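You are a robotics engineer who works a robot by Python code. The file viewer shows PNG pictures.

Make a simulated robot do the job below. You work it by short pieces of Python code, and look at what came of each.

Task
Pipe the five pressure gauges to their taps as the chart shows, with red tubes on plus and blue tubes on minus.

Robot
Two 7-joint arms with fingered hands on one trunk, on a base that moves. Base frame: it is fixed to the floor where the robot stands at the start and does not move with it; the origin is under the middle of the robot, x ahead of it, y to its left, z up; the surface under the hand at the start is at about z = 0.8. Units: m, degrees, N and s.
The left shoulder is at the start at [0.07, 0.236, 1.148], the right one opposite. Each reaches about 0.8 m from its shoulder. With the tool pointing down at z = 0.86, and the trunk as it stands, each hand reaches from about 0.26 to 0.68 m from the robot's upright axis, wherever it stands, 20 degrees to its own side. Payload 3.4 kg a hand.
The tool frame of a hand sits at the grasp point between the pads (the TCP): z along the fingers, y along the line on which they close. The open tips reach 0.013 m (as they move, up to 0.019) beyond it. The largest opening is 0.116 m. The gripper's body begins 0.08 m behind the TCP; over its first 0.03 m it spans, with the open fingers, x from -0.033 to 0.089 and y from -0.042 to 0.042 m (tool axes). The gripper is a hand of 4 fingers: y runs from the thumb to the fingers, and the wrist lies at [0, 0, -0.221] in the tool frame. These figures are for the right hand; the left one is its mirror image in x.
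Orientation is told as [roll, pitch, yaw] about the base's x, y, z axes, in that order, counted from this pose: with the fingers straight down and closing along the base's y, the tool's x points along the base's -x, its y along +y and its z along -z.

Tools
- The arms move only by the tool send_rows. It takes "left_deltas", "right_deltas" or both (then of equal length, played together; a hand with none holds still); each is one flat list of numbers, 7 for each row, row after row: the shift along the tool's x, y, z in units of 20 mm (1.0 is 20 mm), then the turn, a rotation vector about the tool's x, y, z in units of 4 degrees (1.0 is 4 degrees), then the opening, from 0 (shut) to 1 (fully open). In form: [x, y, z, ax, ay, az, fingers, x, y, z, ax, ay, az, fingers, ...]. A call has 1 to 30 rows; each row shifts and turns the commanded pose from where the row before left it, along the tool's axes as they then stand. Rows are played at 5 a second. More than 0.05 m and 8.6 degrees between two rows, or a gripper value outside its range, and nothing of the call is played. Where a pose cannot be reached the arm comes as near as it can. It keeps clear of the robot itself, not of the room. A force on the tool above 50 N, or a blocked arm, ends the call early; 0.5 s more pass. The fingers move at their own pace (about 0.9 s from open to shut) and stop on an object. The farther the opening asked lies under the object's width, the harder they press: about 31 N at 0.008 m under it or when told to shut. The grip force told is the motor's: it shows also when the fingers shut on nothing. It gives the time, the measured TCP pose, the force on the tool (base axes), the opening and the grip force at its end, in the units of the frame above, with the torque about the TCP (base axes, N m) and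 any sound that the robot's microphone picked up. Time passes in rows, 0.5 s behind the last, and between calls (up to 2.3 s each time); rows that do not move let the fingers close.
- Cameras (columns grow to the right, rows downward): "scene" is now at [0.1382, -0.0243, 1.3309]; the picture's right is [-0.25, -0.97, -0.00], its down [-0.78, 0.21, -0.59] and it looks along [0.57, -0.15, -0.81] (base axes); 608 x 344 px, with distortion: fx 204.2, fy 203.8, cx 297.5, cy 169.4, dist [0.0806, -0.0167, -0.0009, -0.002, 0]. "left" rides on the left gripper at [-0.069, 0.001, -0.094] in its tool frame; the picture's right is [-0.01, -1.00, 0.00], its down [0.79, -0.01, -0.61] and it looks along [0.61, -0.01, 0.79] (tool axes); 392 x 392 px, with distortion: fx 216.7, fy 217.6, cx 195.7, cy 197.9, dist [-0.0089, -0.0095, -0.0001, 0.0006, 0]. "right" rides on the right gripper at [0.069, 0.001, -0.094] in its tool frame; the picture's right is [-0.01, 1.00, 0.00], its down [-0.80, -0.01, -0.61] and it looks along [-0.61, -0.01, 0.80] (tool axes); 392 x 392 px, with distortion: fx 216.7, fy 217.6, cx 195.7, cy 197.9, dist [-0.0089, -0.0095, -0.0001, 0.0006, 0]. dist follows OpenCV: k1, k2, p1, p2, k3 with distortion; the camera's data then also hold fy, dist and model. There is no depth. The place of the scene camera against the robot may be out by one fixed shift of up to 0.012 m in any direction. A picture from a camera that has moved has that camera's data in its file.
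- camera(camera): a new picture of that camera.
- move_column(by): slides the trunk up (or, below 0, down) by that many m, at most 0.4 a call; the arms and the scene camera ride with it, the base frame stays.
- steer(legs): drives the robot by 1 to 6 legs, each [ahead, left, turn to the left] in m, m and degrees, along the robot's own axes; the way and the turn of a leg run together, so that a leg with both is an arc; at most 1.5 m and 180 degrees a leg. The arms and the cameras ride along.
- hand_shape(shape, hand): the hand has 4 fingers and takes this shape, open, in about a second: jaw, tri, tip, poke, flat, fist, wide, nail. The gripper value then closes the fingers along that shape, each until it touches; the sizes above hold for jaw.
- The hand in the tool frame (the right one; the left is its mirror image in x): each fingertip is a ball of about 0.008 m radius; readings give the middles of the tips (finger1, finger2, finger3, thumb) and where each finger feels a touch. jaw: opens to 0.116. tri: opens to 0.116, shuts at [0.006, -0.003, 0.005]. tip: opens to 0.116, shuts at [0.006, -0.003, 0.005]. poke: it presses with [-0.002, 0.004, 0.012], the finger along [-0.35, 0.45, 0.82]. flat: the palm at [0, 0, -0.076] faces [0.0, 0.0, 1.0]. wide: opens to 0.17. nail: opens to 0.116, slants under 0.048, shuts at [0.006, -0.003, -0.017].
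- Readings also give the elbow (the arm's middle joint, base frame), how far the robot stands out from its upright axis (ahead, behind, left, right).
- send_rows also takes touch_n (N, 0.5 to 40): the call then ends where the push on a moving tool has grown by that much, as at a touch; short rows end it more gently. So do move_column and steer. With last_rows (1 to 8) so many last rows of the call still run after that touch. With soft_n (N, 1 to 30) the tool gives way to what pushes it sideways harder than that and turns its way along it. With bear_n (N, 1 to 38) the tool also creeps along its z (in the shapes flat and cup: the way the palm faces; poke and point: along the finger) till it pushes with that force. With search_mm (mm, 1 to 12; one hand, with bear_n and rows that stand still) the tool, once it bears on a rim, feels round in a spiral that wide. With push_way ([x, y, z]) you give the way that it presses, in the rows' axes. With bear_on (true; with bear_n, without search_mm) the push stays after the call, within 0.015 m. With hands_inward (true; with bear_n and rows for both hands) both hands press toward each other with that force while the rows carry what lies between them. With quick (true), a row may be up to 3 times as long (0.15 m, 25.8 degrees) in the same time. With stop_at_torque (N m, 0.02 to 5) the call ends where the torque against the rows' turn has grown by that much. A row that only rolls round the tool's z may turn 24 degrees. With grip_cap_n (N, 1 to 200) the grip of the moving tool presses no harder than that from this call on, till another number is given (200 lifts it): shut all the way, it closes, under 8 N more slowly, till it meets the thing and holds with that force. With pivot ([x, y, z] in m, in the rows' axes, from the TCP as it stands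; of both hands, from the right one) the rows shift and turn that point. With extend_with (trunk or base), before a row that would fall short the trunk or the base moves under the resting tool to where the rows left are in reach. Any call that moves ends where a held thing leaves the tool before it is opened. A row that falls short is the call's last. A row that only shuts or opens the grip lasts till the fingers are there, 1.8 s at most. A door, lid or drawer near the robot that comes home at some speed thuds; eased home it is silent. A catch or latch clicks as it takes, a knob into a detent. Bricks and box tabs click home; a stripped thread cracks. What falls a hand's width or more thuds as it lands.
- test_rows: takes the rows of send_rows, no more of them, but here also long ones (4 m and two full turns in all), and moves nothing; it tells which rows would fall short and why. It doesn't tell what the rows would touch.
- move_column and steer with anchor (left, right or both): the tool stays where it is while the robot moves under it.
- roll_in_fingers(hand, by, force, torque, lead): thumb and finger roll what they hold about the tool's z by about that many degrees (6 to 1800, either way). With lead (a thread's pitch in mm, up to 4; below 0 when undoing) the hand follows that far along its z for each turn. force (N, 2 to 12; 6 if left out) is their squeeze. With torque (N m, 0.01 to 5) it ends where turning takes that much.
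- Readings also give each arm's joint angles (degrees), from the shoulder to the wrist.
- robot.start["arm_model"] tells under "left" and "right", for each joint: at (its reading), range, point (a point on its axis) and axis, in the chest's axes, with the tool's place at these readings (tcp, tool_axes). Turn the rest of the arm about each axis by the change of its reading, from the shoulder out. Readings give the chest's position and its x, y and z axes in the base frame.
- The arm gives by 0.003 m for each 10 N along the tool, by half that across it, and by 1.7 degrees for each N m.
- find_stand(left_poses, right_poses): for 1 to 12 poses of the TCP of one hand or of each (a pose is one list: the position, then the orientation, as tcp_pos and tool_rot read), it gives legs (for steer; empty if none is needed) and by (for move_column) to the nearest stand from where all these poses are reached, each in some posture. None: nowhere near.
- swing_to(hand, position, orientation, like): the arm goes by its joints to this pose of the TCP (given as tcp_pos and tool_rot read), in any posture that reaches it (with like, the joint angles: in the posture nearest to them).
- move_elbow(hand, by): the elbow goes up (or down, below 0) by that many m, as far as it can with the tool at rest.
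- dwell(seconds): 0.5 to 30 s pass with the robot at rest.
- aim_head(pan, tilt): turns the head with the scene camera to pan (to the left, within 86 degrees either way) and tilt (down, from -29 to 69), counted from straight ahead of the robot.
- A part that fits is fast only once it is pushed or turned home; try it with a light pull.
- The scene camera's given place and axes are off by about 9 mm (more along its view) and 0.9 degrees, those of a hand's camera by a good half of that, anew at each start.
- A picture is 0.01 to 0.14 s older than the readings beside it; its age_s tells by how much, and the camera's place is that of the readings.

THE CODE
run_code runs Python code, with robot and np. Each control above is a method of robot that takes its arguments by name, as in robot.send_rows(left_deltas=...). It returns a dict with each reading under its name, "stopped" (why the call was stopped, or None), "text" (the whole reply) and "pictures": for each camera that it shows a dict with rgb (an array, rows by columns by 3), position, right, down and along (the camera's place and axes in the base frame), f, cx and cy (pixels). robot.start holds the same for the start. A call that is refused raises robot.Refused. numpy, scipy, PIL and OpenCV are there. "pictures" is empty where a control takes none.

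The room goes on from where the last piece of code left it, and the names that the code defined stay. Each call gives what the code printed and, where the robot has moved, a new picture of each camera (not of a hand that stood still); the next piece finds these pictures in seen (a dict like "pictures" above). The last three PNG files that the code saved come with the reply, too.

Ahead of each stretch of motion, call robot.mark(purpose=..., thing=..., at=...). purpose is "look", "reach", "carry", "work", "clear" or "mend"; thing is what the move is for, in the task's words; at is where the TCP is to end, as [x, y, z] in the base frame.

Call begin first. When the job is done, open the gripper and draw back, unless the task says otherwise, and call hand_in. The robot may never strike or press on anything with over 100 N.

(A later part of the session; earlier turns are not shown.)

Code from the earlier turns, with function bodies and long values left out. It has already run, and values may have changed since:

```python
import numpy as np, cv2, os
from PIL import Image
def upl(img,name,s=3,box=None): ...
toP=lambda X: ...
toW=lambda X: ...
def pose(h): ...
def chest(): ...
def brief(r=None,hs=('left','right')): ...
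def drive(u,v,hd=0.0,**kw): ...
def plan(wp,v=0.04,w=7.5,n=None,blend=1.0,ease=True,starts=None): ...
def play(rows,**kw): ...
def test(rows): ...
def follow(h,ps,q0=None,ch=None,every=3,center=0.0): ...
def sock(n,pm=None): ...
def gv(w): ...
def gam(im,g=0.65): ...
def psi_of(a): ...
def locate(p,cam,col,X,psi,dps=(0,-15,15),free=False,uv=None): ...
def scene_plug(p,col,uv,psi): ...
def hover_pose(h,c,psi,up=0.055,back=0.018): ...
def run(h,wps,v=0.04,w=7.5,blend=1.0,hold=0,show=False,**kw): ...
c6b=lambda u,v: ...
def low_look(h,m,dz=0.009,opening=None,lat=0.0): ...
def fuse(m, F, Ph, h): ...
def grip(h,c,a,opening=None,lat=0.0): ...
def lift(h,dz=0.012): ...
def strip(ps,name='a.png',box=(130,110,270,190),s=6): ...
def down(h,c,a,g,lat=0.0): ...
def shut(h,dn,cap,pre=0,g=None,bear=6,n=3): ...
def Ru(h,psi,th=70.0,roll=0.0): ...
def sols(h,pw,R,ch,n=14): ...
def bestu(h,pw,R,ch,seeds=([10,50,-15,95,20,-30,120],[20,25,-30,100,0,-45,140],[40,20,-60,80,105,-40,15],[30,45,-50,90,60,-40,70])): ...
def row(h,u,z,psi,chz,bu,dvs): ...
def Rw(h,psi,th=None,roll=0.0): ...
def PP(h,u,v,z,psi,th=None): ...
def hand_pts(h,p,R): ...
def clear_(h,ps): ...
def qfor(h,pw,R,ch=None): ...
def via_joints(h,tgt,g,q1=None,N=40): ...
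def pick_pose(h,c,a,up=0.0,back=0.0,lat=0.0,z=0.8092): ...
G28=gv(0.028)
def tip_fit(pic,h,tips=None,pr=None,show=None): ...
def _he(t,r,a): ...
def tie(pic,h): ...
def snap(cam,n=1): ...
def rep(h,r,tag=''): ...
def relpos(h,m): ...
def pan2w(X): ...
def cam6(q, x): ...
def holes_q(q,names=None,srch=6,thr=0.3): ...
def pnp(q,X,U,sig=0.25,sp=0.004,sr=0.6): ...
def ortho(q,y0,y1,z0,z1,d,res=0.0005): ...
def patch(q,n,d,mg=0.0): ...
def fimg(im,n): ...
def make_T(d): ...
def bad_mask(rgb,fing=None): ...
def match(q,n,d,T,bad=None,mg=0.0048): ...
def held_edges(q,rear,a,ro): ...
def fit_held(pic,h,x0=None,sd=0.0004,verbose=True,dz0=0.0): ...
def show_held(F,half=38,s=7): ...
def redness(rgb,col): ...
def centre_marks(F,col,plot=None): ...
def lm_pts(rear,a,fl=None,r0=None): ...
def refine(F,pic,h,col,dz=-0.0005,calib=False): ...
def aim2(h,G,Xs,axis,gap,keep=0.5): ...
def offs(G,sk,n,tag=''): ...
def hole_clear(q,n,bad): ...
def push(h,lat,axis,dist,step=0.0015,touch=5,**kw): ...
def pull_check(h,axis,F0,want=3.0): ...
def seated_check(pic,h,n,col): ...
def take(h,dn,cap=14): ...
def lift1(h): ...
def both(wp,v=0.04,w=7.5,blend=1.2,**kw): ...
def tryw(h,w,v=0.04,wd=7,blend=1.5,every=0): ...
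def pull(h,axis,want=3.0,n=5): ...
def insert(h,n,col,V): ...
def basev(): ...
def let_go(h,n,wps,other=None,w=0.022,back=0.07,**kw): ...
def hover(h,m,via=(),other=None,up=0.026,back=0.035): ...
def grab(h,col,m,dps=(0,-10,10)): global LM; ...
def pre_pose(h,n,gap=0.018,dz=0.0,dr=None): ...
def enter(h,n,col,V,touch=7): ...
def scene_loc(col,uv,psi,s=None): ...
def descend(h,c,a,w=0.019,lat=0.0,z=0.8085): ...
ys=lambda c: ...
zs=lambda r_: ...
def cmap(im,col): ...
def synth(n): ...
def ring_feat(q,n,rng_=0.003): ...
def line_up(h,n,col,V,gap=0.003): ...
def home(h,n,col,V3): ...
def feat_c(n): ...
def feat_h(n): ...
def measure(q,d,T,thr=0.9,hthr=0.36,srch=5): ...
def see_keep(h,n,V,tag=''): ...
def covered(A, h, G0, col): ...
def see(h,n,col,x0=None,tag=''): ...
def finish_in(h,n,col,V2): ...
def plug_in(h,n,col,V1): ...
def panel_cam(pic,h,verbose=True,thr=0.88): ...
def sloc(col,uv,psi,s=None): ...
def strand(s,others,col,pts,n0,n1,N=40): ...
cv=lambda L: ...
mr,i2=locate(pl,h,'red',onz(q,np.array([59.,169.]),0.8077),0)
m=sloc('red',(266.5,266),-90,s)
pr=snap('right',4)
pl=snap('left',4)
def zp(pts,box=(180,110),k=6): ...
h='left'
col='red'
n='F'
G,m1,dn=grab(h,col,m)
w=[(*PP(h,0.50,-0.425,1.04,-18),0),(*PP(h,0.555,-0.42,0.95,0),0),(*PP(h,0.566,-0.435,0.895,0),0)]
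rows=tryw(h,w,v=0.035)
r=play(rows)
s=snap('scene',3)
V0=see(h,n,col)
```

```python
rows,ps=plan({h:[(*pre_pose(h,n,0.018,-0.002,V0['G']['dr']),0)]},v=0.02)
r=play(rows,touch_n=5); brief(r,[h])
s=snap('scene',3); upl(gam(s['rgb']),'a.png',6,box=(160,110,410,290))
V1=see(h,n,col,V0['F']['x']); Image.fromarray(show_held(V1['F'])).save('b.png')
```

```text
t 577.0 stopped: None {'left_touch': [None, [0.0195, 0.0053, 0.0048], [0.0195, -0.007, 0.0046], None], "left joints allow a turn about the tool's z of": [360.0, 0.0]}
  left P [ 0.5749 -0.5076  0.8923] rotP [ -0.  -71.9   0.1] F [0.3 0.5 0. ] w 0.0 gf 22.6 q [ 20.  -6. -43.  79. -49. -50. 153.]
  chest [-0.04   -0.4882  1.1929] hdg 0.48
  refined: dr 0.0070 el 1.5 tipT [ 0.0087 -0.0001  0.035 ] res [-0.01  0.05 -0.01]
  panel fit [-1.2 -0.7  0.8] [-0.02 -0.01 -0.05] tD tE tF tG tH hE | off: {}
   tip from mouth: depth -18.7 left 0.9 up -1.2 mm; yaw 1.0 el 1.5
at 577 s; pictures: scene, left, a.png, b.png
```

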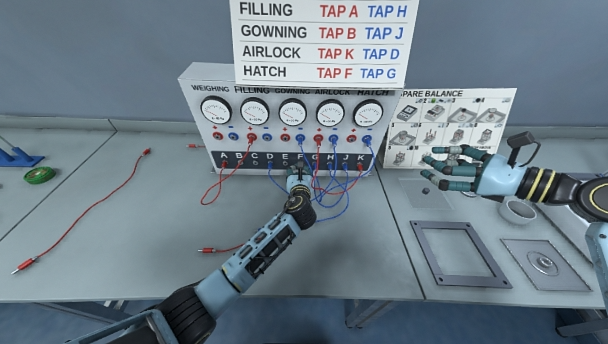

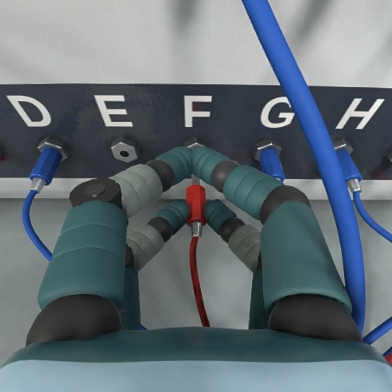

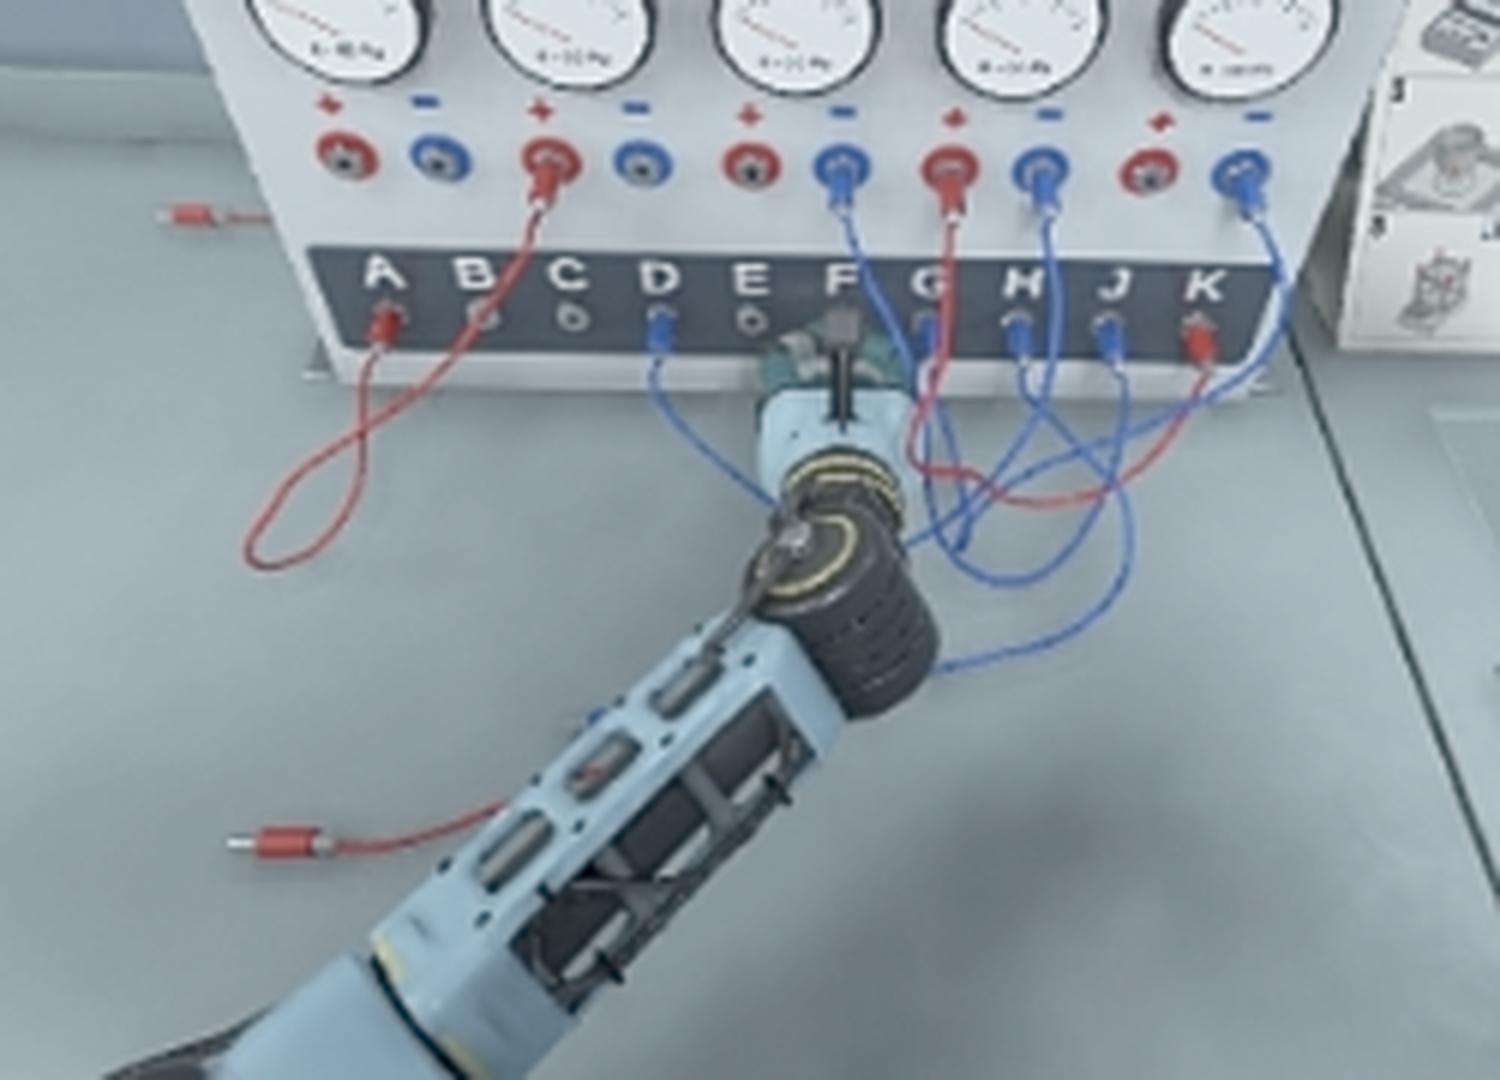

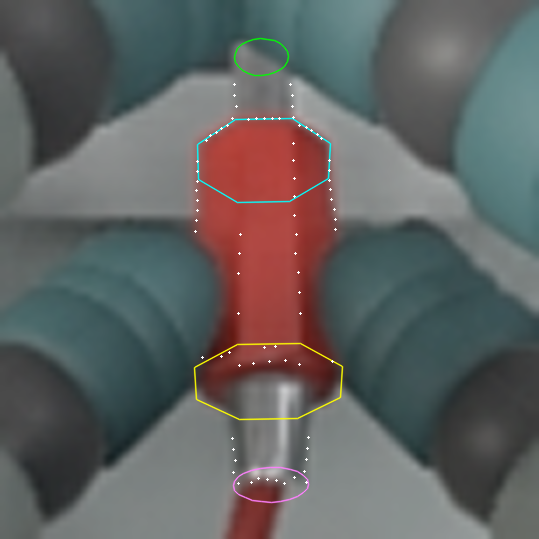

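```python
robot.mark(purpose='work',thing='red tube plug into tap F',at=[float(x) for x in pre_pose(h,n,-0.012,0,G['dr'])[0]])
ok,Vs=plug_in(h,n,col,V1)
s=snap('scene',3); upl(gam(s['rgb']),'b.png',6,box=(160,110,410,290))
```

```text
refined: dr 0.0071 el 1.6 tipT [0.0087 0.0002 0.0349] res [-0.01  0.04 -0.  ]
  panel fit [-0.1 -1.5  1.1] [ 0.    0.11 -0.06] tD tE tF tG hE | off: {'hE': [1.1, 0.8]}
  lined tip from mouth: depth -3.1 left 0.4 up -0.5 mm; yaw 0.5 el 1.6
  push: moved [ 8.2 -2.1  2.5] F [-3.4  0.2 -0.3] gf 21.9 None None
  refined: dr 0.0072 el 1.8 tipT [0.0085 0.0004 0.0347] res [-0.01  0.05 -0.01]
  panel fit [ 0.7  0.1 -0.8] [ 0.02  0.   -0.1 ] tD tE tG | off: {}
  entered tip from mouth: depth 5.8 left 0.1 up 0.5 mm; yaw 0.9 el 1.8
  push: moved [ 9.3  1.5 -1.6] F [-16.3   3.4   2.4] gf 22.1 None snap
  refined: dr 0.0071 el 8.2 tipT [0.0049 0.0009 0.0333] res [-0.07  0.18  0.02]
  panel fit [ 0.3 -1.6  1.3] [-0.05 -0.04 -0.05] tE tG | off: {}
  pushed tip from mouth: depth 14.6 left 0.4 up 4.6 mm; yaw 1.1 el 8.2
  pull: moved [-1.   0.2  0.1] F [5.9 0.6 2.3] None None
  refined: dr 0.0065 el 2.6 tipT [0.0081 0.0005 0.0353] res [-0.02  0.08 -0.01]
  panel fit [-0.9 -1.9  0.5] [ 0.05 -0.    0.25] tD tE tG | off: {}
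  pulled tip from mouth: depth 13.5 left 0.2 up 0.8 mm; yaw -0.2 el 2.6
  SEATED
at 585 s; pictures: scene, left, a.png, b.png
```

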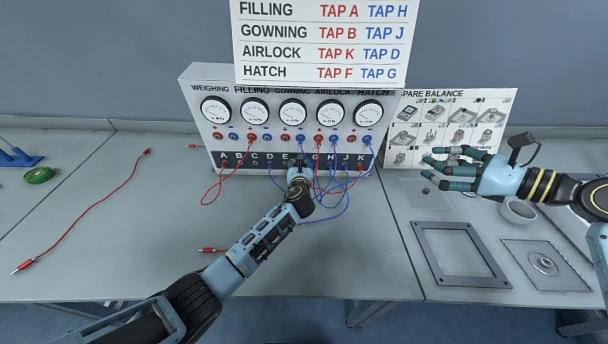

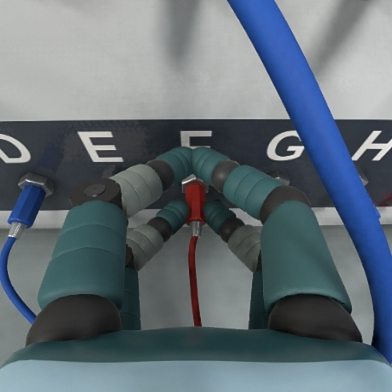

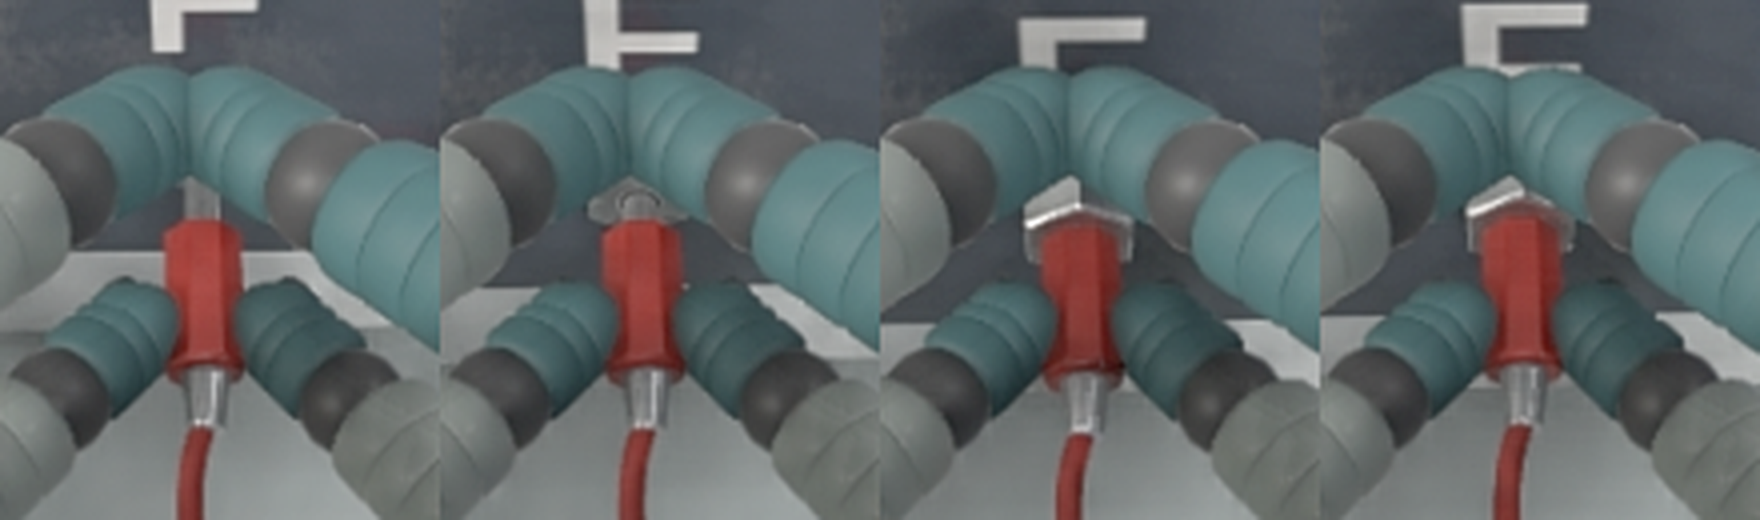

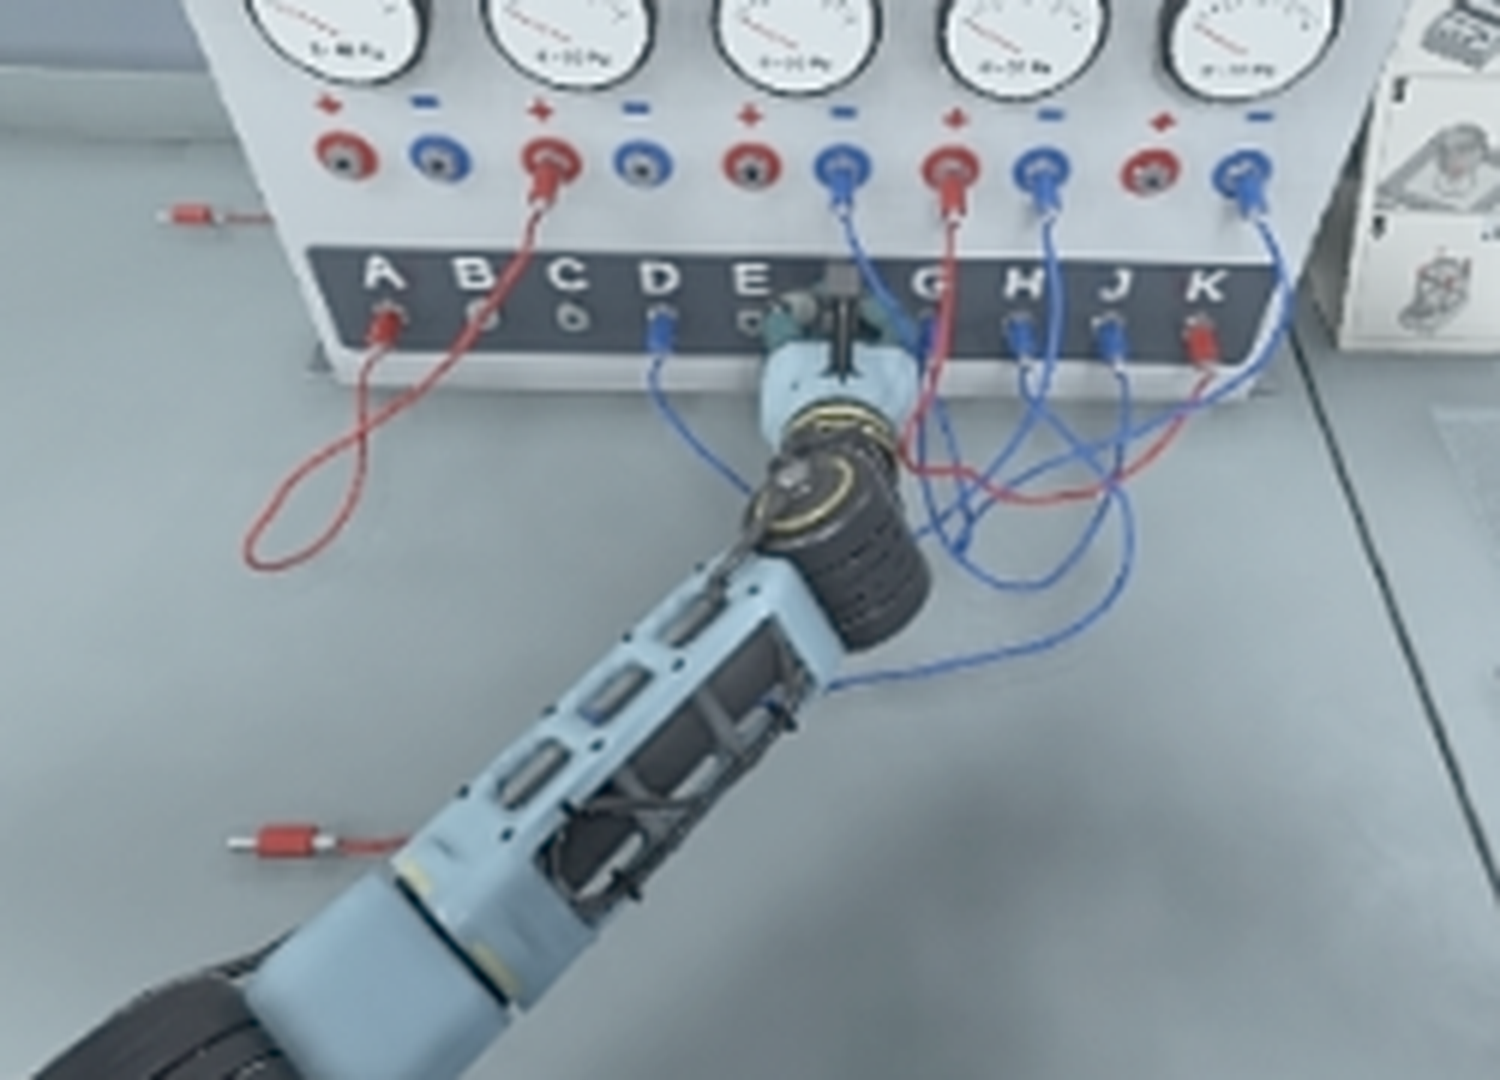

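```python
r=let_go('left','F',[(*PP('left',0.562,-0.465,0.905,0),gv(0.022)),(*PP('left',0.55,-0.42,0.94,0),gv(0.022)),(*PP('left',0.50,-0.41,1.05,-18),G28)],back=0.035)
brief(r,['left'])
s=snap('scene',6); upl(gam(s['rgb']),'a.png',6,box=(160,110,410,290))
m=sloc('red',(207.5,250),90,s)
w=[(*PP('right',0.37,-0.60,1.03,66),G28),(*pick_pose('right',m[0],m[1],0.08,0.08),G28),(*pick_pose('right',m[0],m[1],0.026,0.035),G28),(*pick_pose('right',m[0],m[1]),G28)]
rows=tryw('right',w,every=4)
```

```text
t 589.3 stopped: None {"left joints allow a turn about the tool's z of": [360.0, -60.0]}
  left P [ 0.4997 -0.4112  1.0699] rotP [ -0.7 -71.5 -16.9] F [-0.  -0.6  0.4] w 0.0266 gf 0.0 q [ 18.  19. -30. 131.   2. -68. 115.]
  chest [-0.0385 -0.4886  1.193 ] hdg 0.48
  plug [ 0.3331 -0.244   0.8077] psi 90.4 el -0.0 roll 0.1 rms 0.17 fr 0.73 blob off 0 px
    0 [ 0.427 -0.796  1.078] [-12.  42.  34. 120. 100. -68.  48.] e 0.000 0.0 wr [ 0.28 -0.95  1.15] el [ 0.01 -0.92  1.  ]
    4 [ 0.387 -0.655  1.058] [-11.  39.  17. 133.  94. -64.  50.] e 0.000 0.0 wr [ 0.28 -0.84  1.13] el [ 0.02 -0.9   0.98]
    8 [ 0.358 -0.513  1.004] [  3.  40. -19. 131.  84. -51.  50.] e 0.000 0.0 wr [ 0.3  -0.72  1.07] el [ 0.07 -0.89  0.98]
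    12 [ 0.338 -0.375  0.93 ] [ 18.  24. -47. 110.  79. -46.  40.] e 0.000 0.0 wr [ 0.33 -0.59  1.  ] el [ 0.13 -0.82  0.95]
    16 [ 0.331 -0.264  0.837] [ 22.   4. -57.  78.  84. -38.  20.] e 0.000 0.0 wr [ 0.33 -0.47  0.91] el [ 0.15 -0.72  0.95]
    17 [ 0.331 -0.254  0.829] [ 23.   1. -58.  74.  85. -38.  17.] e 0.000 0.0 wr [ 0.33 -0.46  0.9 ] el [ 0.15 -0.7   0.95]
18 rows; end q [ 23.   1. -58.  74.  85. -38.  17.] max e 0.000 | every row is in reach
at 589 s; pictures: scene, left, a.png
```

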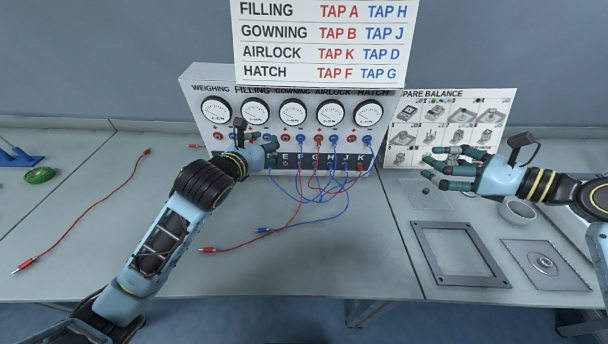

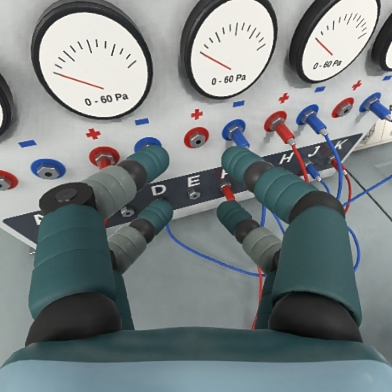

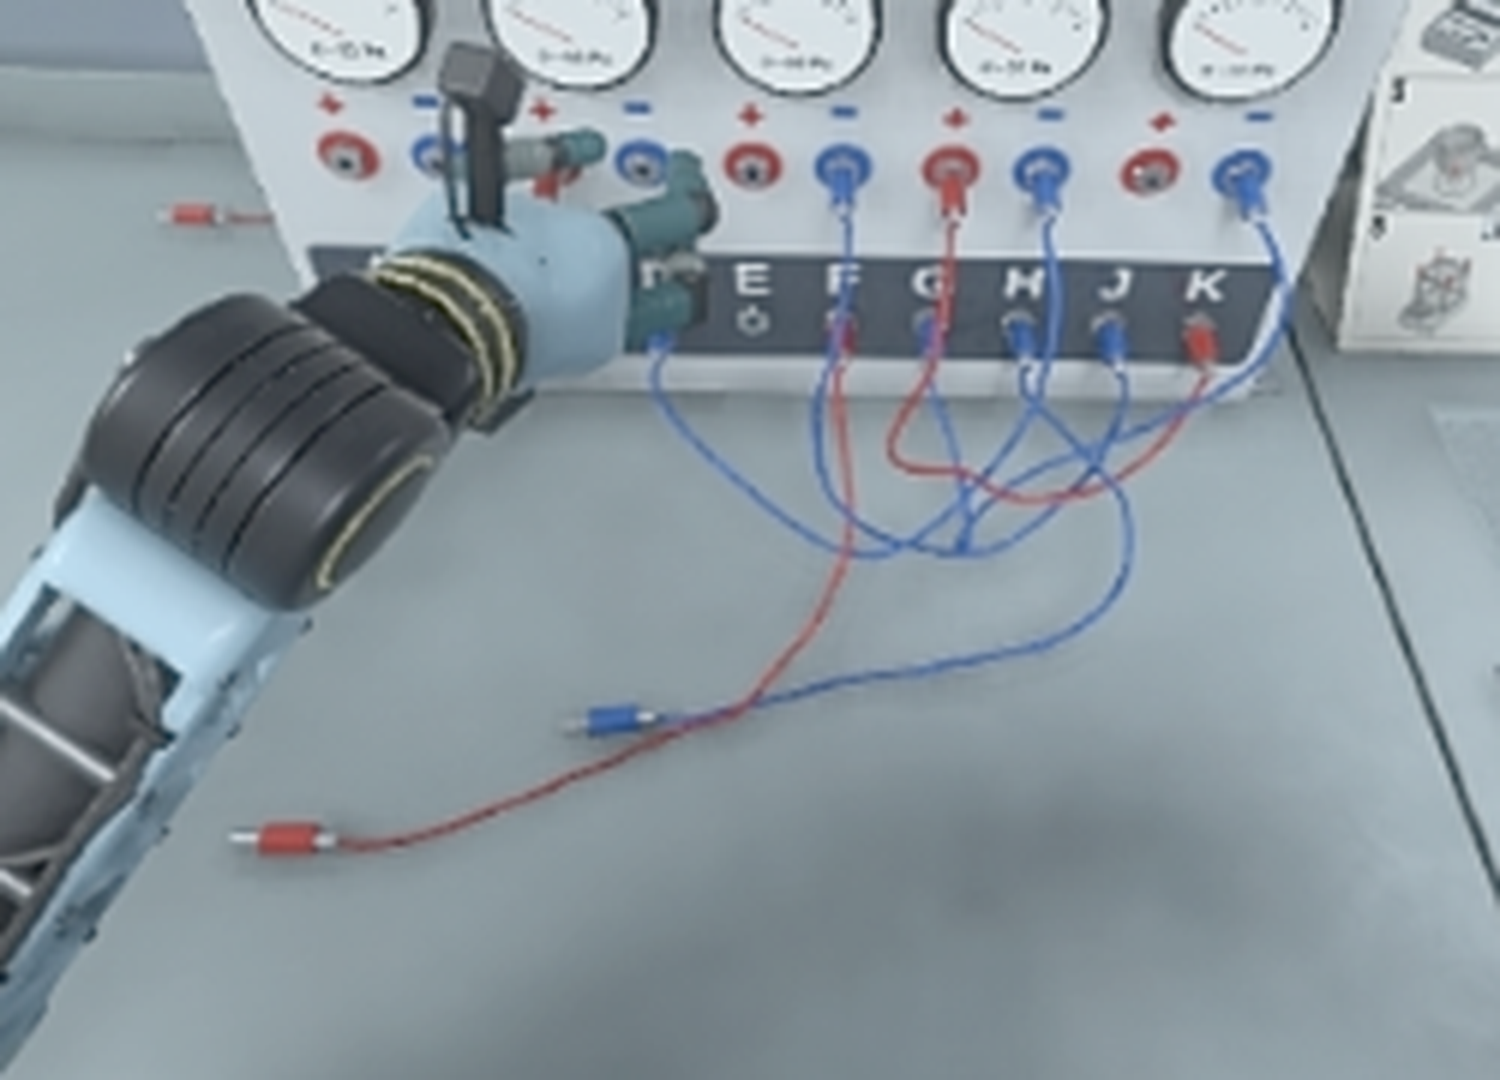

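```python
h='right'; col='red'; n='H+'
robot.mark(purpose='reach',thing='free plug of the red tube from tap F',at=[float(x) for x in pick_pose(h,m[0],m[1])[0]])
r=hover(h,m,via=[PP(h,0.37,-0.60,1.03,66),pick_pose(h,m[0],m[1],0.08,0.08)],other={'left':[(*PP('left',0.44,-0.14,1.07,-40),G28)]}); brief(r)
G,m1,dn=grab(h,col,m); brief(None,[h])
```

```text
t 594.3 stopped: None {"left joints allow a turn about the tool's z of": [220.0, -130.0], "right joints allow a turn about the tool's z of": [140.0, -190.0]}
  left P [ 0.4426 -0.1399  1.0886] rotP [ -1.  -72.2 -39.6] F [ 0.3 -0.1  0.8] w 0.0265 gf 0.0 q [-14.  49.  35. 116. 103. -61.  49.]
  right P [ 0.3314 -0.285   0.8553] rotP [  0.6  71.8 -89. ] F [-0.1  0.6  0.3] w 0.0281 gf 0.1 q [ 16.   5. -49.  86.  76. -46.  23.]
  chest [-0.0383 -0.4855  1.193 ] hdg 0.48
  plug [ 0.3309 -0.2459  0.8077] psi 90.4 el 0.0 roll 14.4 rms 0.09 fr 0.82 blob off 6 px
  down: pinch [ 0.3303 -0.2511  0.8075] F [-0.   0.5 -0.1] None None 4 rows
  plug [ 0.33   -0.247   0.8077] psi 90.1 el -0.1 roll -0.3 rms 0.10 fr 0.79 blob off 2 px
  pinch from rear: along 0.0085 lat -0.0003 up -0.0002  yaw off 0.5
  shut pinch [ 0.3302 -0.2512  0.8073] F [0.8 0.8 3.4] gf 14.1 w 0.0041 tips [[0.0195, 0.0044, 0.0029], [-0.0185, 0.0137, 0.0052], [-0.0197, -0.0103, 0.0044], [0.0195, -0.0052, 0.0033]] touch [None, [-0.0198, 0.0099, 0.0069], [-0.0196, -0.0055, 0.0038], None] None None
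  lift pinch [ 0.3298 -0.2524  0.8188] F [ 0.6 -0.   0. ] gf 22.3 w 0.004 tips [[0.0195, 0.0044, 0.0029], [-0.0189, 0.0131, 0.0052], [-0.0195, -0.0088, 0.0036], [0.0195, -0.0052, 0.0033]] touch [None, [-0.0191, 0.0075, 0.0053], [-0.0193, -0.0049, 0.0044], None] None None
  held: dr 0.0083 lat -0.0013 dz 0.0000 yaw 0.2 el -2.5 roll -1.0 tipT [-0.0107  0.0012  0.0342] res [0.01, -0.06, 0.02, -0.03, -0.02, -0.26, -0.25, None]
  refined: dr 0.0083 el 1.3 tipT [-0.0092  0.0012  0.0338] res [ 0.   -0.3   0.12]
  right P [ 0.3298 -0.2508  0.8383] rotP [ -0.9  71.9 -90.3] F [ 0.6 -0.   0. ] w 0.004 gf 22.3 q [ 17.  -2. -50.  77.  76. -44.  19.]
  chest [-0.0384 -0.4853  1.193 ] hdg 0.48
at 599 s; pictures: scene, right, left, a.png, b.png
```

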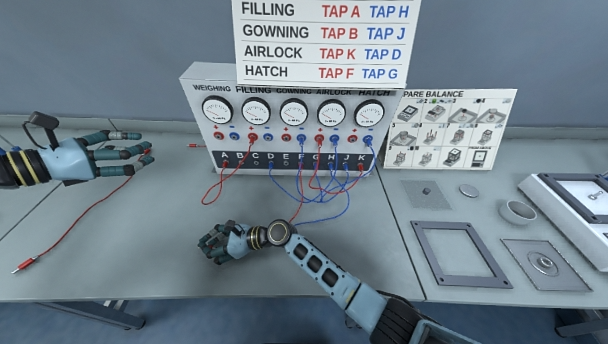

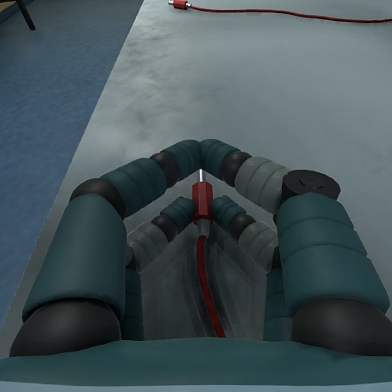

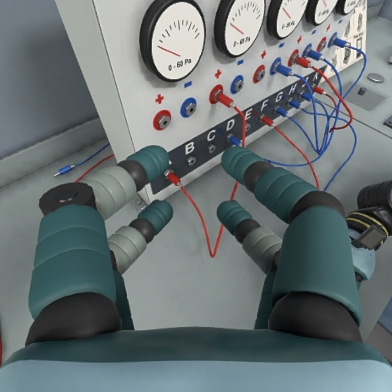

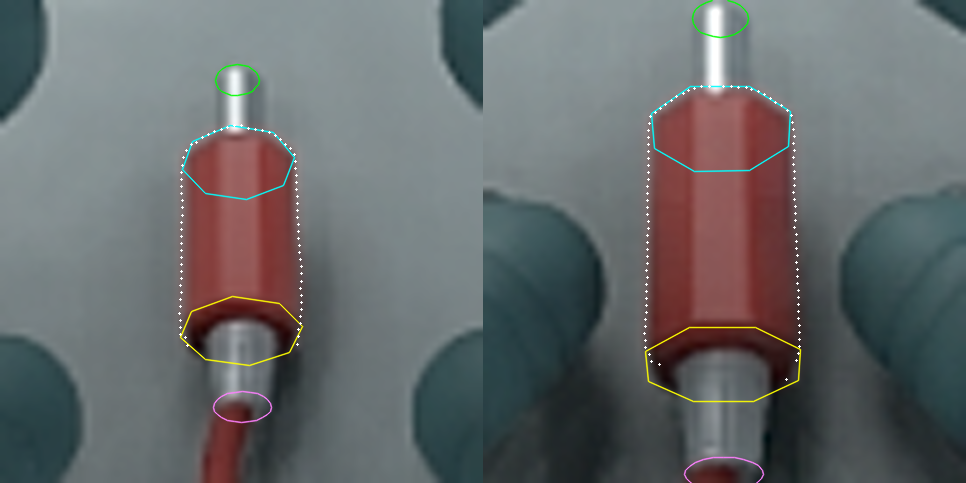

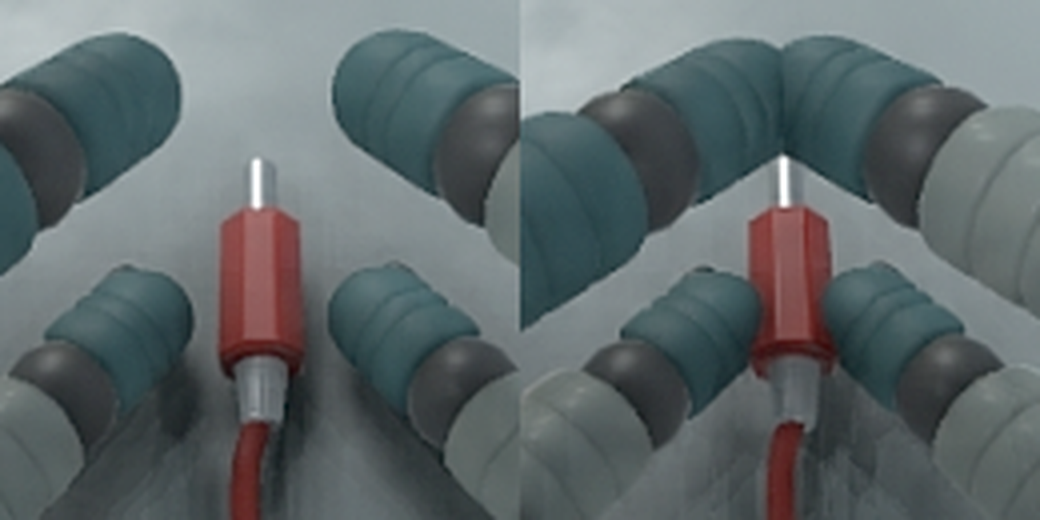

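```python
vn=toP(sock(n))[1]
robot.mark(purpose='carry',thing='red tube to the HATCH plus port',at=[float(x) for x in pre_pose(h,n,0.018,-0.002,G['dr'])[0]])
w=[(*PP(h,0.345,-0.29,0.89,85),0),(*PP(h,0.39,-0.49,1.0,68),0),(*PP(h,0.44,vn+0.015,1.025,35),0),(*PP(h,0.52,vn-0.002,1.002,4),0),(*pre_pose(h,n,0.018,-0.002,G['dr']),0)]
rows=tryw(h,w,every=4,v=0.035)
assert 'every row' in test(rows)['text']
r=play(rows); brief(r,[h])
s=snap('scene',3); upl(gam(s['rgb']),'a.png',6,box=(160,110,410,290))
V1=see(h,n,col); Image.fromarray(show_held(V1['F'])).save('b.png')
```

```text
0 [ 0.332 -0.256  0.848] [ 20.   1. -54.  80.  78. -41.  23.] e 0.000 0.0 wr [ 0.33 -0.47  0.92] el [ 0.14 -0.7   0.94]
    4 [ 0.356 -0.336  0.935] [ 23.  20. -54. 107.  68. -38.  53.] e 0.000 0.0 wr [ 0.32 -0.54  1.  ] el [ 0.15 -0.79  0.96]
    8 [ 0.382 -0.451  0.998] [ 20.  40. -40. 125.  71. -39.  65.] e 0.000 0.0 wr [ 0.31 -0.65  1.07] el [ 0.13 -0.88  0.99]
    12 [ 0.416 -0.573  1.032] [  4.  58. -18. 136.  64. -31.  84.] e 0.000 0.0 wr [ 0.29 -0.74  1.1 ] el [ 0.07 -0.95  1.05]
    16 [ 0.463 -0.665  1.038] [ -8.  38.   0. 138.  38. -47.  96.] e 0.000 0.0 wr [ 0.27 -0.76  1.11] el [ 0.03 -0.89  0.98]
    20 [ 0.543 -0.678  1.016] [  5.   9. -10. 124.  -4. -56. 104.] e 0.000 0.0 wr [ 0.33 -0.69  1.08] el [ 0.08 -0.76  0.93]
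    22 [ 0.577 -0.677  1.008] [ 10.   7. -11. 115.  -9. -54. 107.] e 0.000 0.0 wr [ 0.37 -0.68  1.08] el [ 0.11 -0.75  0.93]
23 rows; end q [ 10.   7. -11. 115.  -9. -54. 107.] max e 0.000 | every row is in reach
t 604.5 stopped: None {'right_touch': [None, [-0.0184, 0.008, 0.0051], [-0.0191, -0.0055, 0.004], None], "right joints allow a turn about the tool's z of": [30.0, -360.0]}
  right P [ 0.5761 -0.6783  1.0094] rotP [ -0.6  72.  179.5] F [-0.1  0.1 -0.4] w 0.0041 gf 22.6 q [ 10.   4.  -9. 116.  -9. -54. 103.]
  chest [-0.0391 -0.4861  1.1939] hdg 0.48
  refined: dr 0.0083 el 1.7 tipT [-0.0091  0.0009  0.0338] res [-0.01  0.12 -0.03]
  panel fit [ 1.  -0.9 -0.8] [ 0.01  0.09 -0.11] tA+ rA+ tA- rA- tH+ rH+ tH- rH- tF | off: {}
   tip from mouth: depth -19.2 left -3.0 up -0.3 mm; yaw 0.5 el 1.7
at 604 s; pictures: scene, right, a.png, b.png
```

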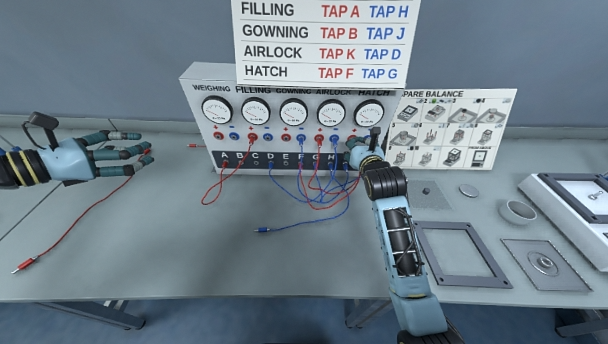

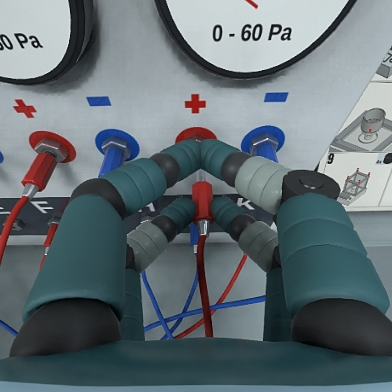

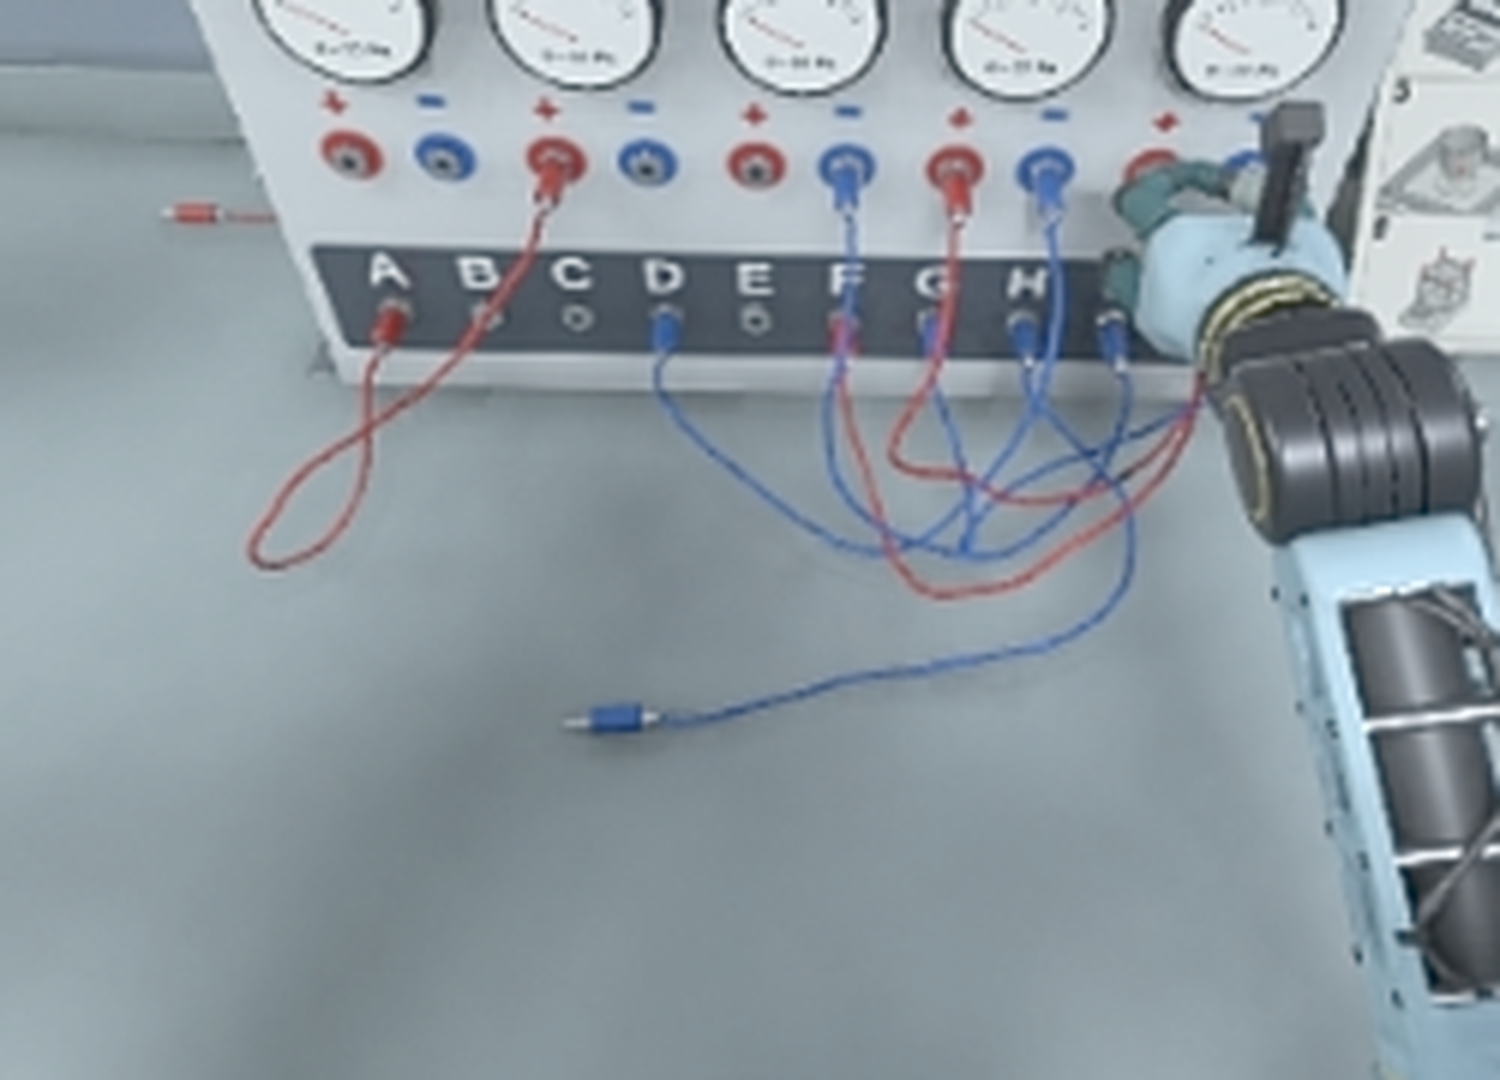

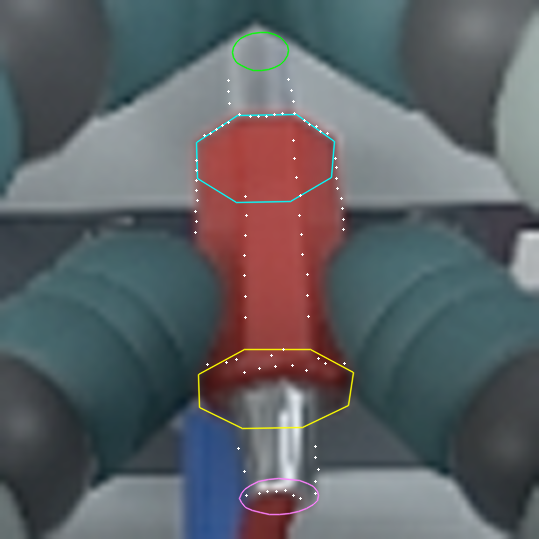

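```python
robot.mark(purpose='work',thing='red tube plug into the HATCH plus port',at=[float(x) for x in pre_pose(h,n,-0.012,0,G['dr'])[0]])
ok,Vs=plug_in(h,n,col,V1)
```

```text
refined: dr 0.0083 el 0.9 tipT [-0.0092  0.0008  0.0338] res [-0.01  0.03 -0.  ]
  panel fit [ 1.3 -1.4 -0.6] [ 0.04 -0.01 -0.02] tA+ rA+ tA- rA- tH+ tH- rH- | off: {}
  lined tip from mouth: depth -3.0 left -1.0 up -1.1 mm; yaw 0.1 el 0.9
  push: moved [6.7 0.3 1.8] F [-5.  -0.9 -0.4] gf 22.6 None None
  refined: dr 0.0087 el 0.2 tipT [-0.0096  0.001   0.0336] res [-0.    0.01 -0.  ]
  panel fit [ 1.9 -0.4 -1.1] [ 0.05 -0.05 -0.03] tA+ rA+ tA- rA- tH+ tH- rH- | off: {}
  entered tip from mouth: depth 3.9 left 0.0 up -0.1 mm; yaw -0.4 el 0.2
  push: moved [12.6  0.2  0.9] F [-17.7  -1.1  -1.6] gf 22.1 None snap
  refined: dr 0.0091 el 5.2 tipT [-0.0071  0.0008  0.0321] res [-0.04  0.12  0.  ]
  panel fit [ 0.5 -0.6 -1.6] [ 0.05  0.2  -0.03] rA+ tA- rA- tH- | off: {}
  pushed tip from mouth: depth 14.0 left 0.1 up 2.5 mm; yaw 0.3 el 5.2
  pull: moved [-3.6 -0.  -2.4] F [ 7.  -1.2  1. ] None None
  refined: dr 0.0080 el 3.5 tipT [-0.0079  0.0006  0.0336] res [-0.02 -0.13  0.08]
  panel fit [ 1.9 -0.7 -0.3] [ 0.06  0.24 -0.02] rA+ tA- rA- tH- rH- tF | off: {}
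  pulled tip from mouth: depth 13.2 left 0.3 up 0.5 mm; yaw 0.6 el 3.5
  SEATED
at 613 s; pictures: scene, right, a.png
```

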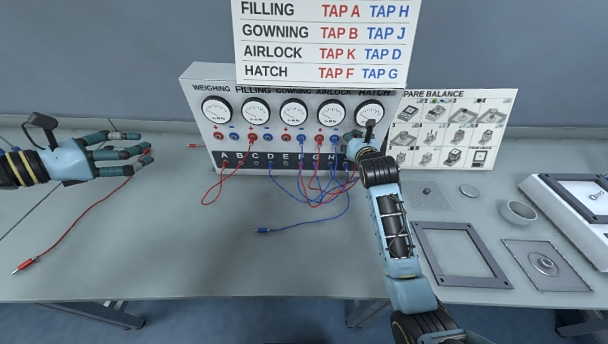

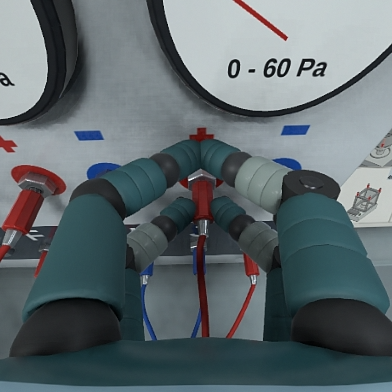

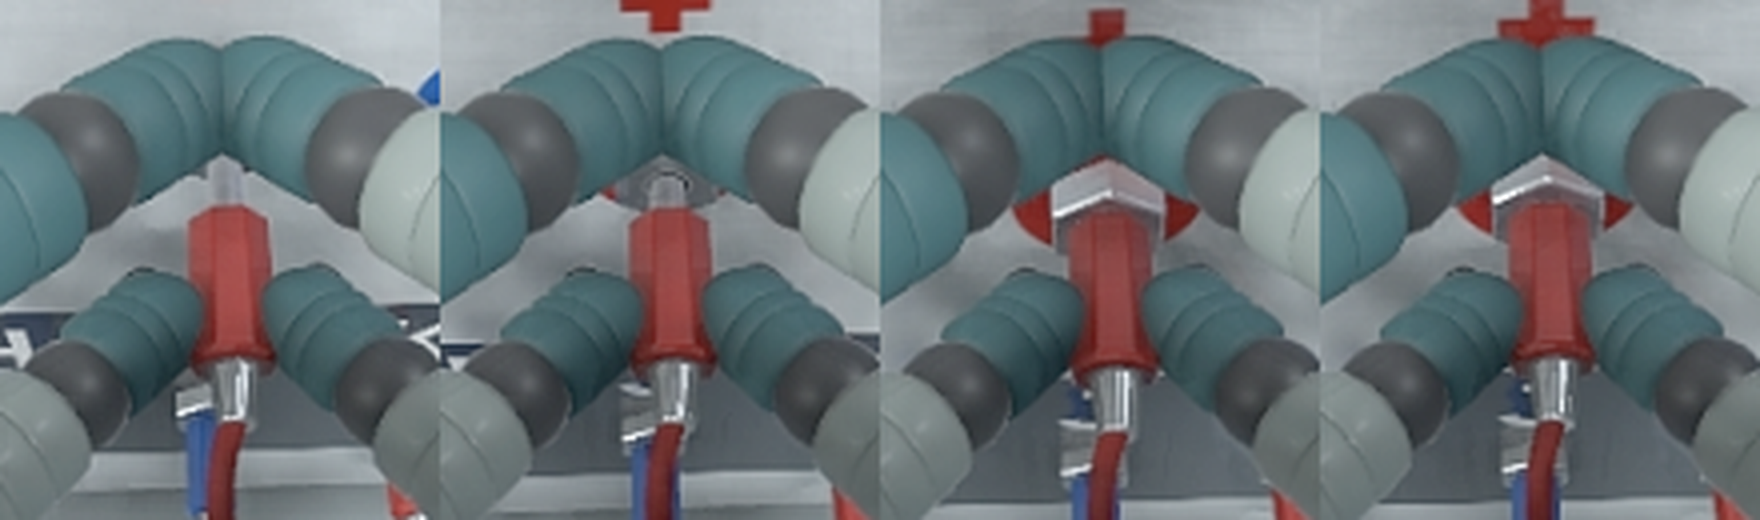

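```python
r=let_go('right',n,[(*PP('right',0.48,-0.70,1.05,15),G28),(*PP('right',0.42,-0.79,1.08,45),G28)],back=0.075)
brief(r)
s=snap('scene',6); upl(gam(s['rgb']),'a.png',3)
h='left'; m=mr; print(toP(m[0]),psi_of(m[1]))
w=[(*pick_pose(h,m[0],m[1],0.09,0.09),G28),(*pick_pose(h,m[0],m[1],0.026,0.035),G28),(*pick_pose(h,m[0],m[1]),G28)]
c0,Rc=chest()
for u,v in [(0.05,-0.35),(0.05,-0.3),(0.02,-0.25),(0.0,-0.2),(-0.02,-0.15),(0.07,-0.33)]:
    d=toW([u,v,0])-np.r_[c0[:2],0]; ch=(c0+d,Rc); p,R=pose(h)
    rows,ps=plan({h:w},starts={h:(p+d,R,G28)},blend=1.5); o=follow(h,ps[h],ch=ch,every=0,center=0.05)
    print(u,v,o[-1][0].round(0),'e %.3f'%max(x[1] for x in o))
```

```text
t 617.2 stopped: None {"right joints allow a turn about the tool's z of": [120.0, -220.0]}
  left P [ 0.4421 -0.1418  1.0886] rotP [ -0.8 -72.3 -39.6] F [-0.2  1.2  0.4] w 0.0265 gf 0.0 q [-14.  49.  35. 116. 103. -61.  49.]
  right P [ 0.4184 -0.7896  1.0998] rotP [  -0.6   71.8 -135.4] F [-0.3  0.6 -1. ] w 0.0277 gf 0.0 q [ -4.  34.  37. 124.  93. -78.  54.]
  chest [-0.0404 -0.4865  1.1931] hdg 0.48
[0.7423 0.1349 0.8077] -7.519899387585335
0.05 -0.35 [ 45.  23.  29.  19.  82. -40. -13.] e 0.000
0.05 -0.3 [ 30.  19.  15.  44.  83. -32.   7.] e 0.000
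0.02 -0.25 [ 34.  17.   5.  40.  87. -24.   8.] e 0.000
0.0 -0.2 [ 37.  16.  -7.  38.  93. -16.  10.] e 0.000
-0.02 -0.15 [ 54.  22. -74.  30.  68.  10.  94.] e 0.000
0.07 -0.33 [ 28.  21.  21.  45.  82. -37.   6.] e 0.000
at 617 s; pictures: scene, right, a.png
```

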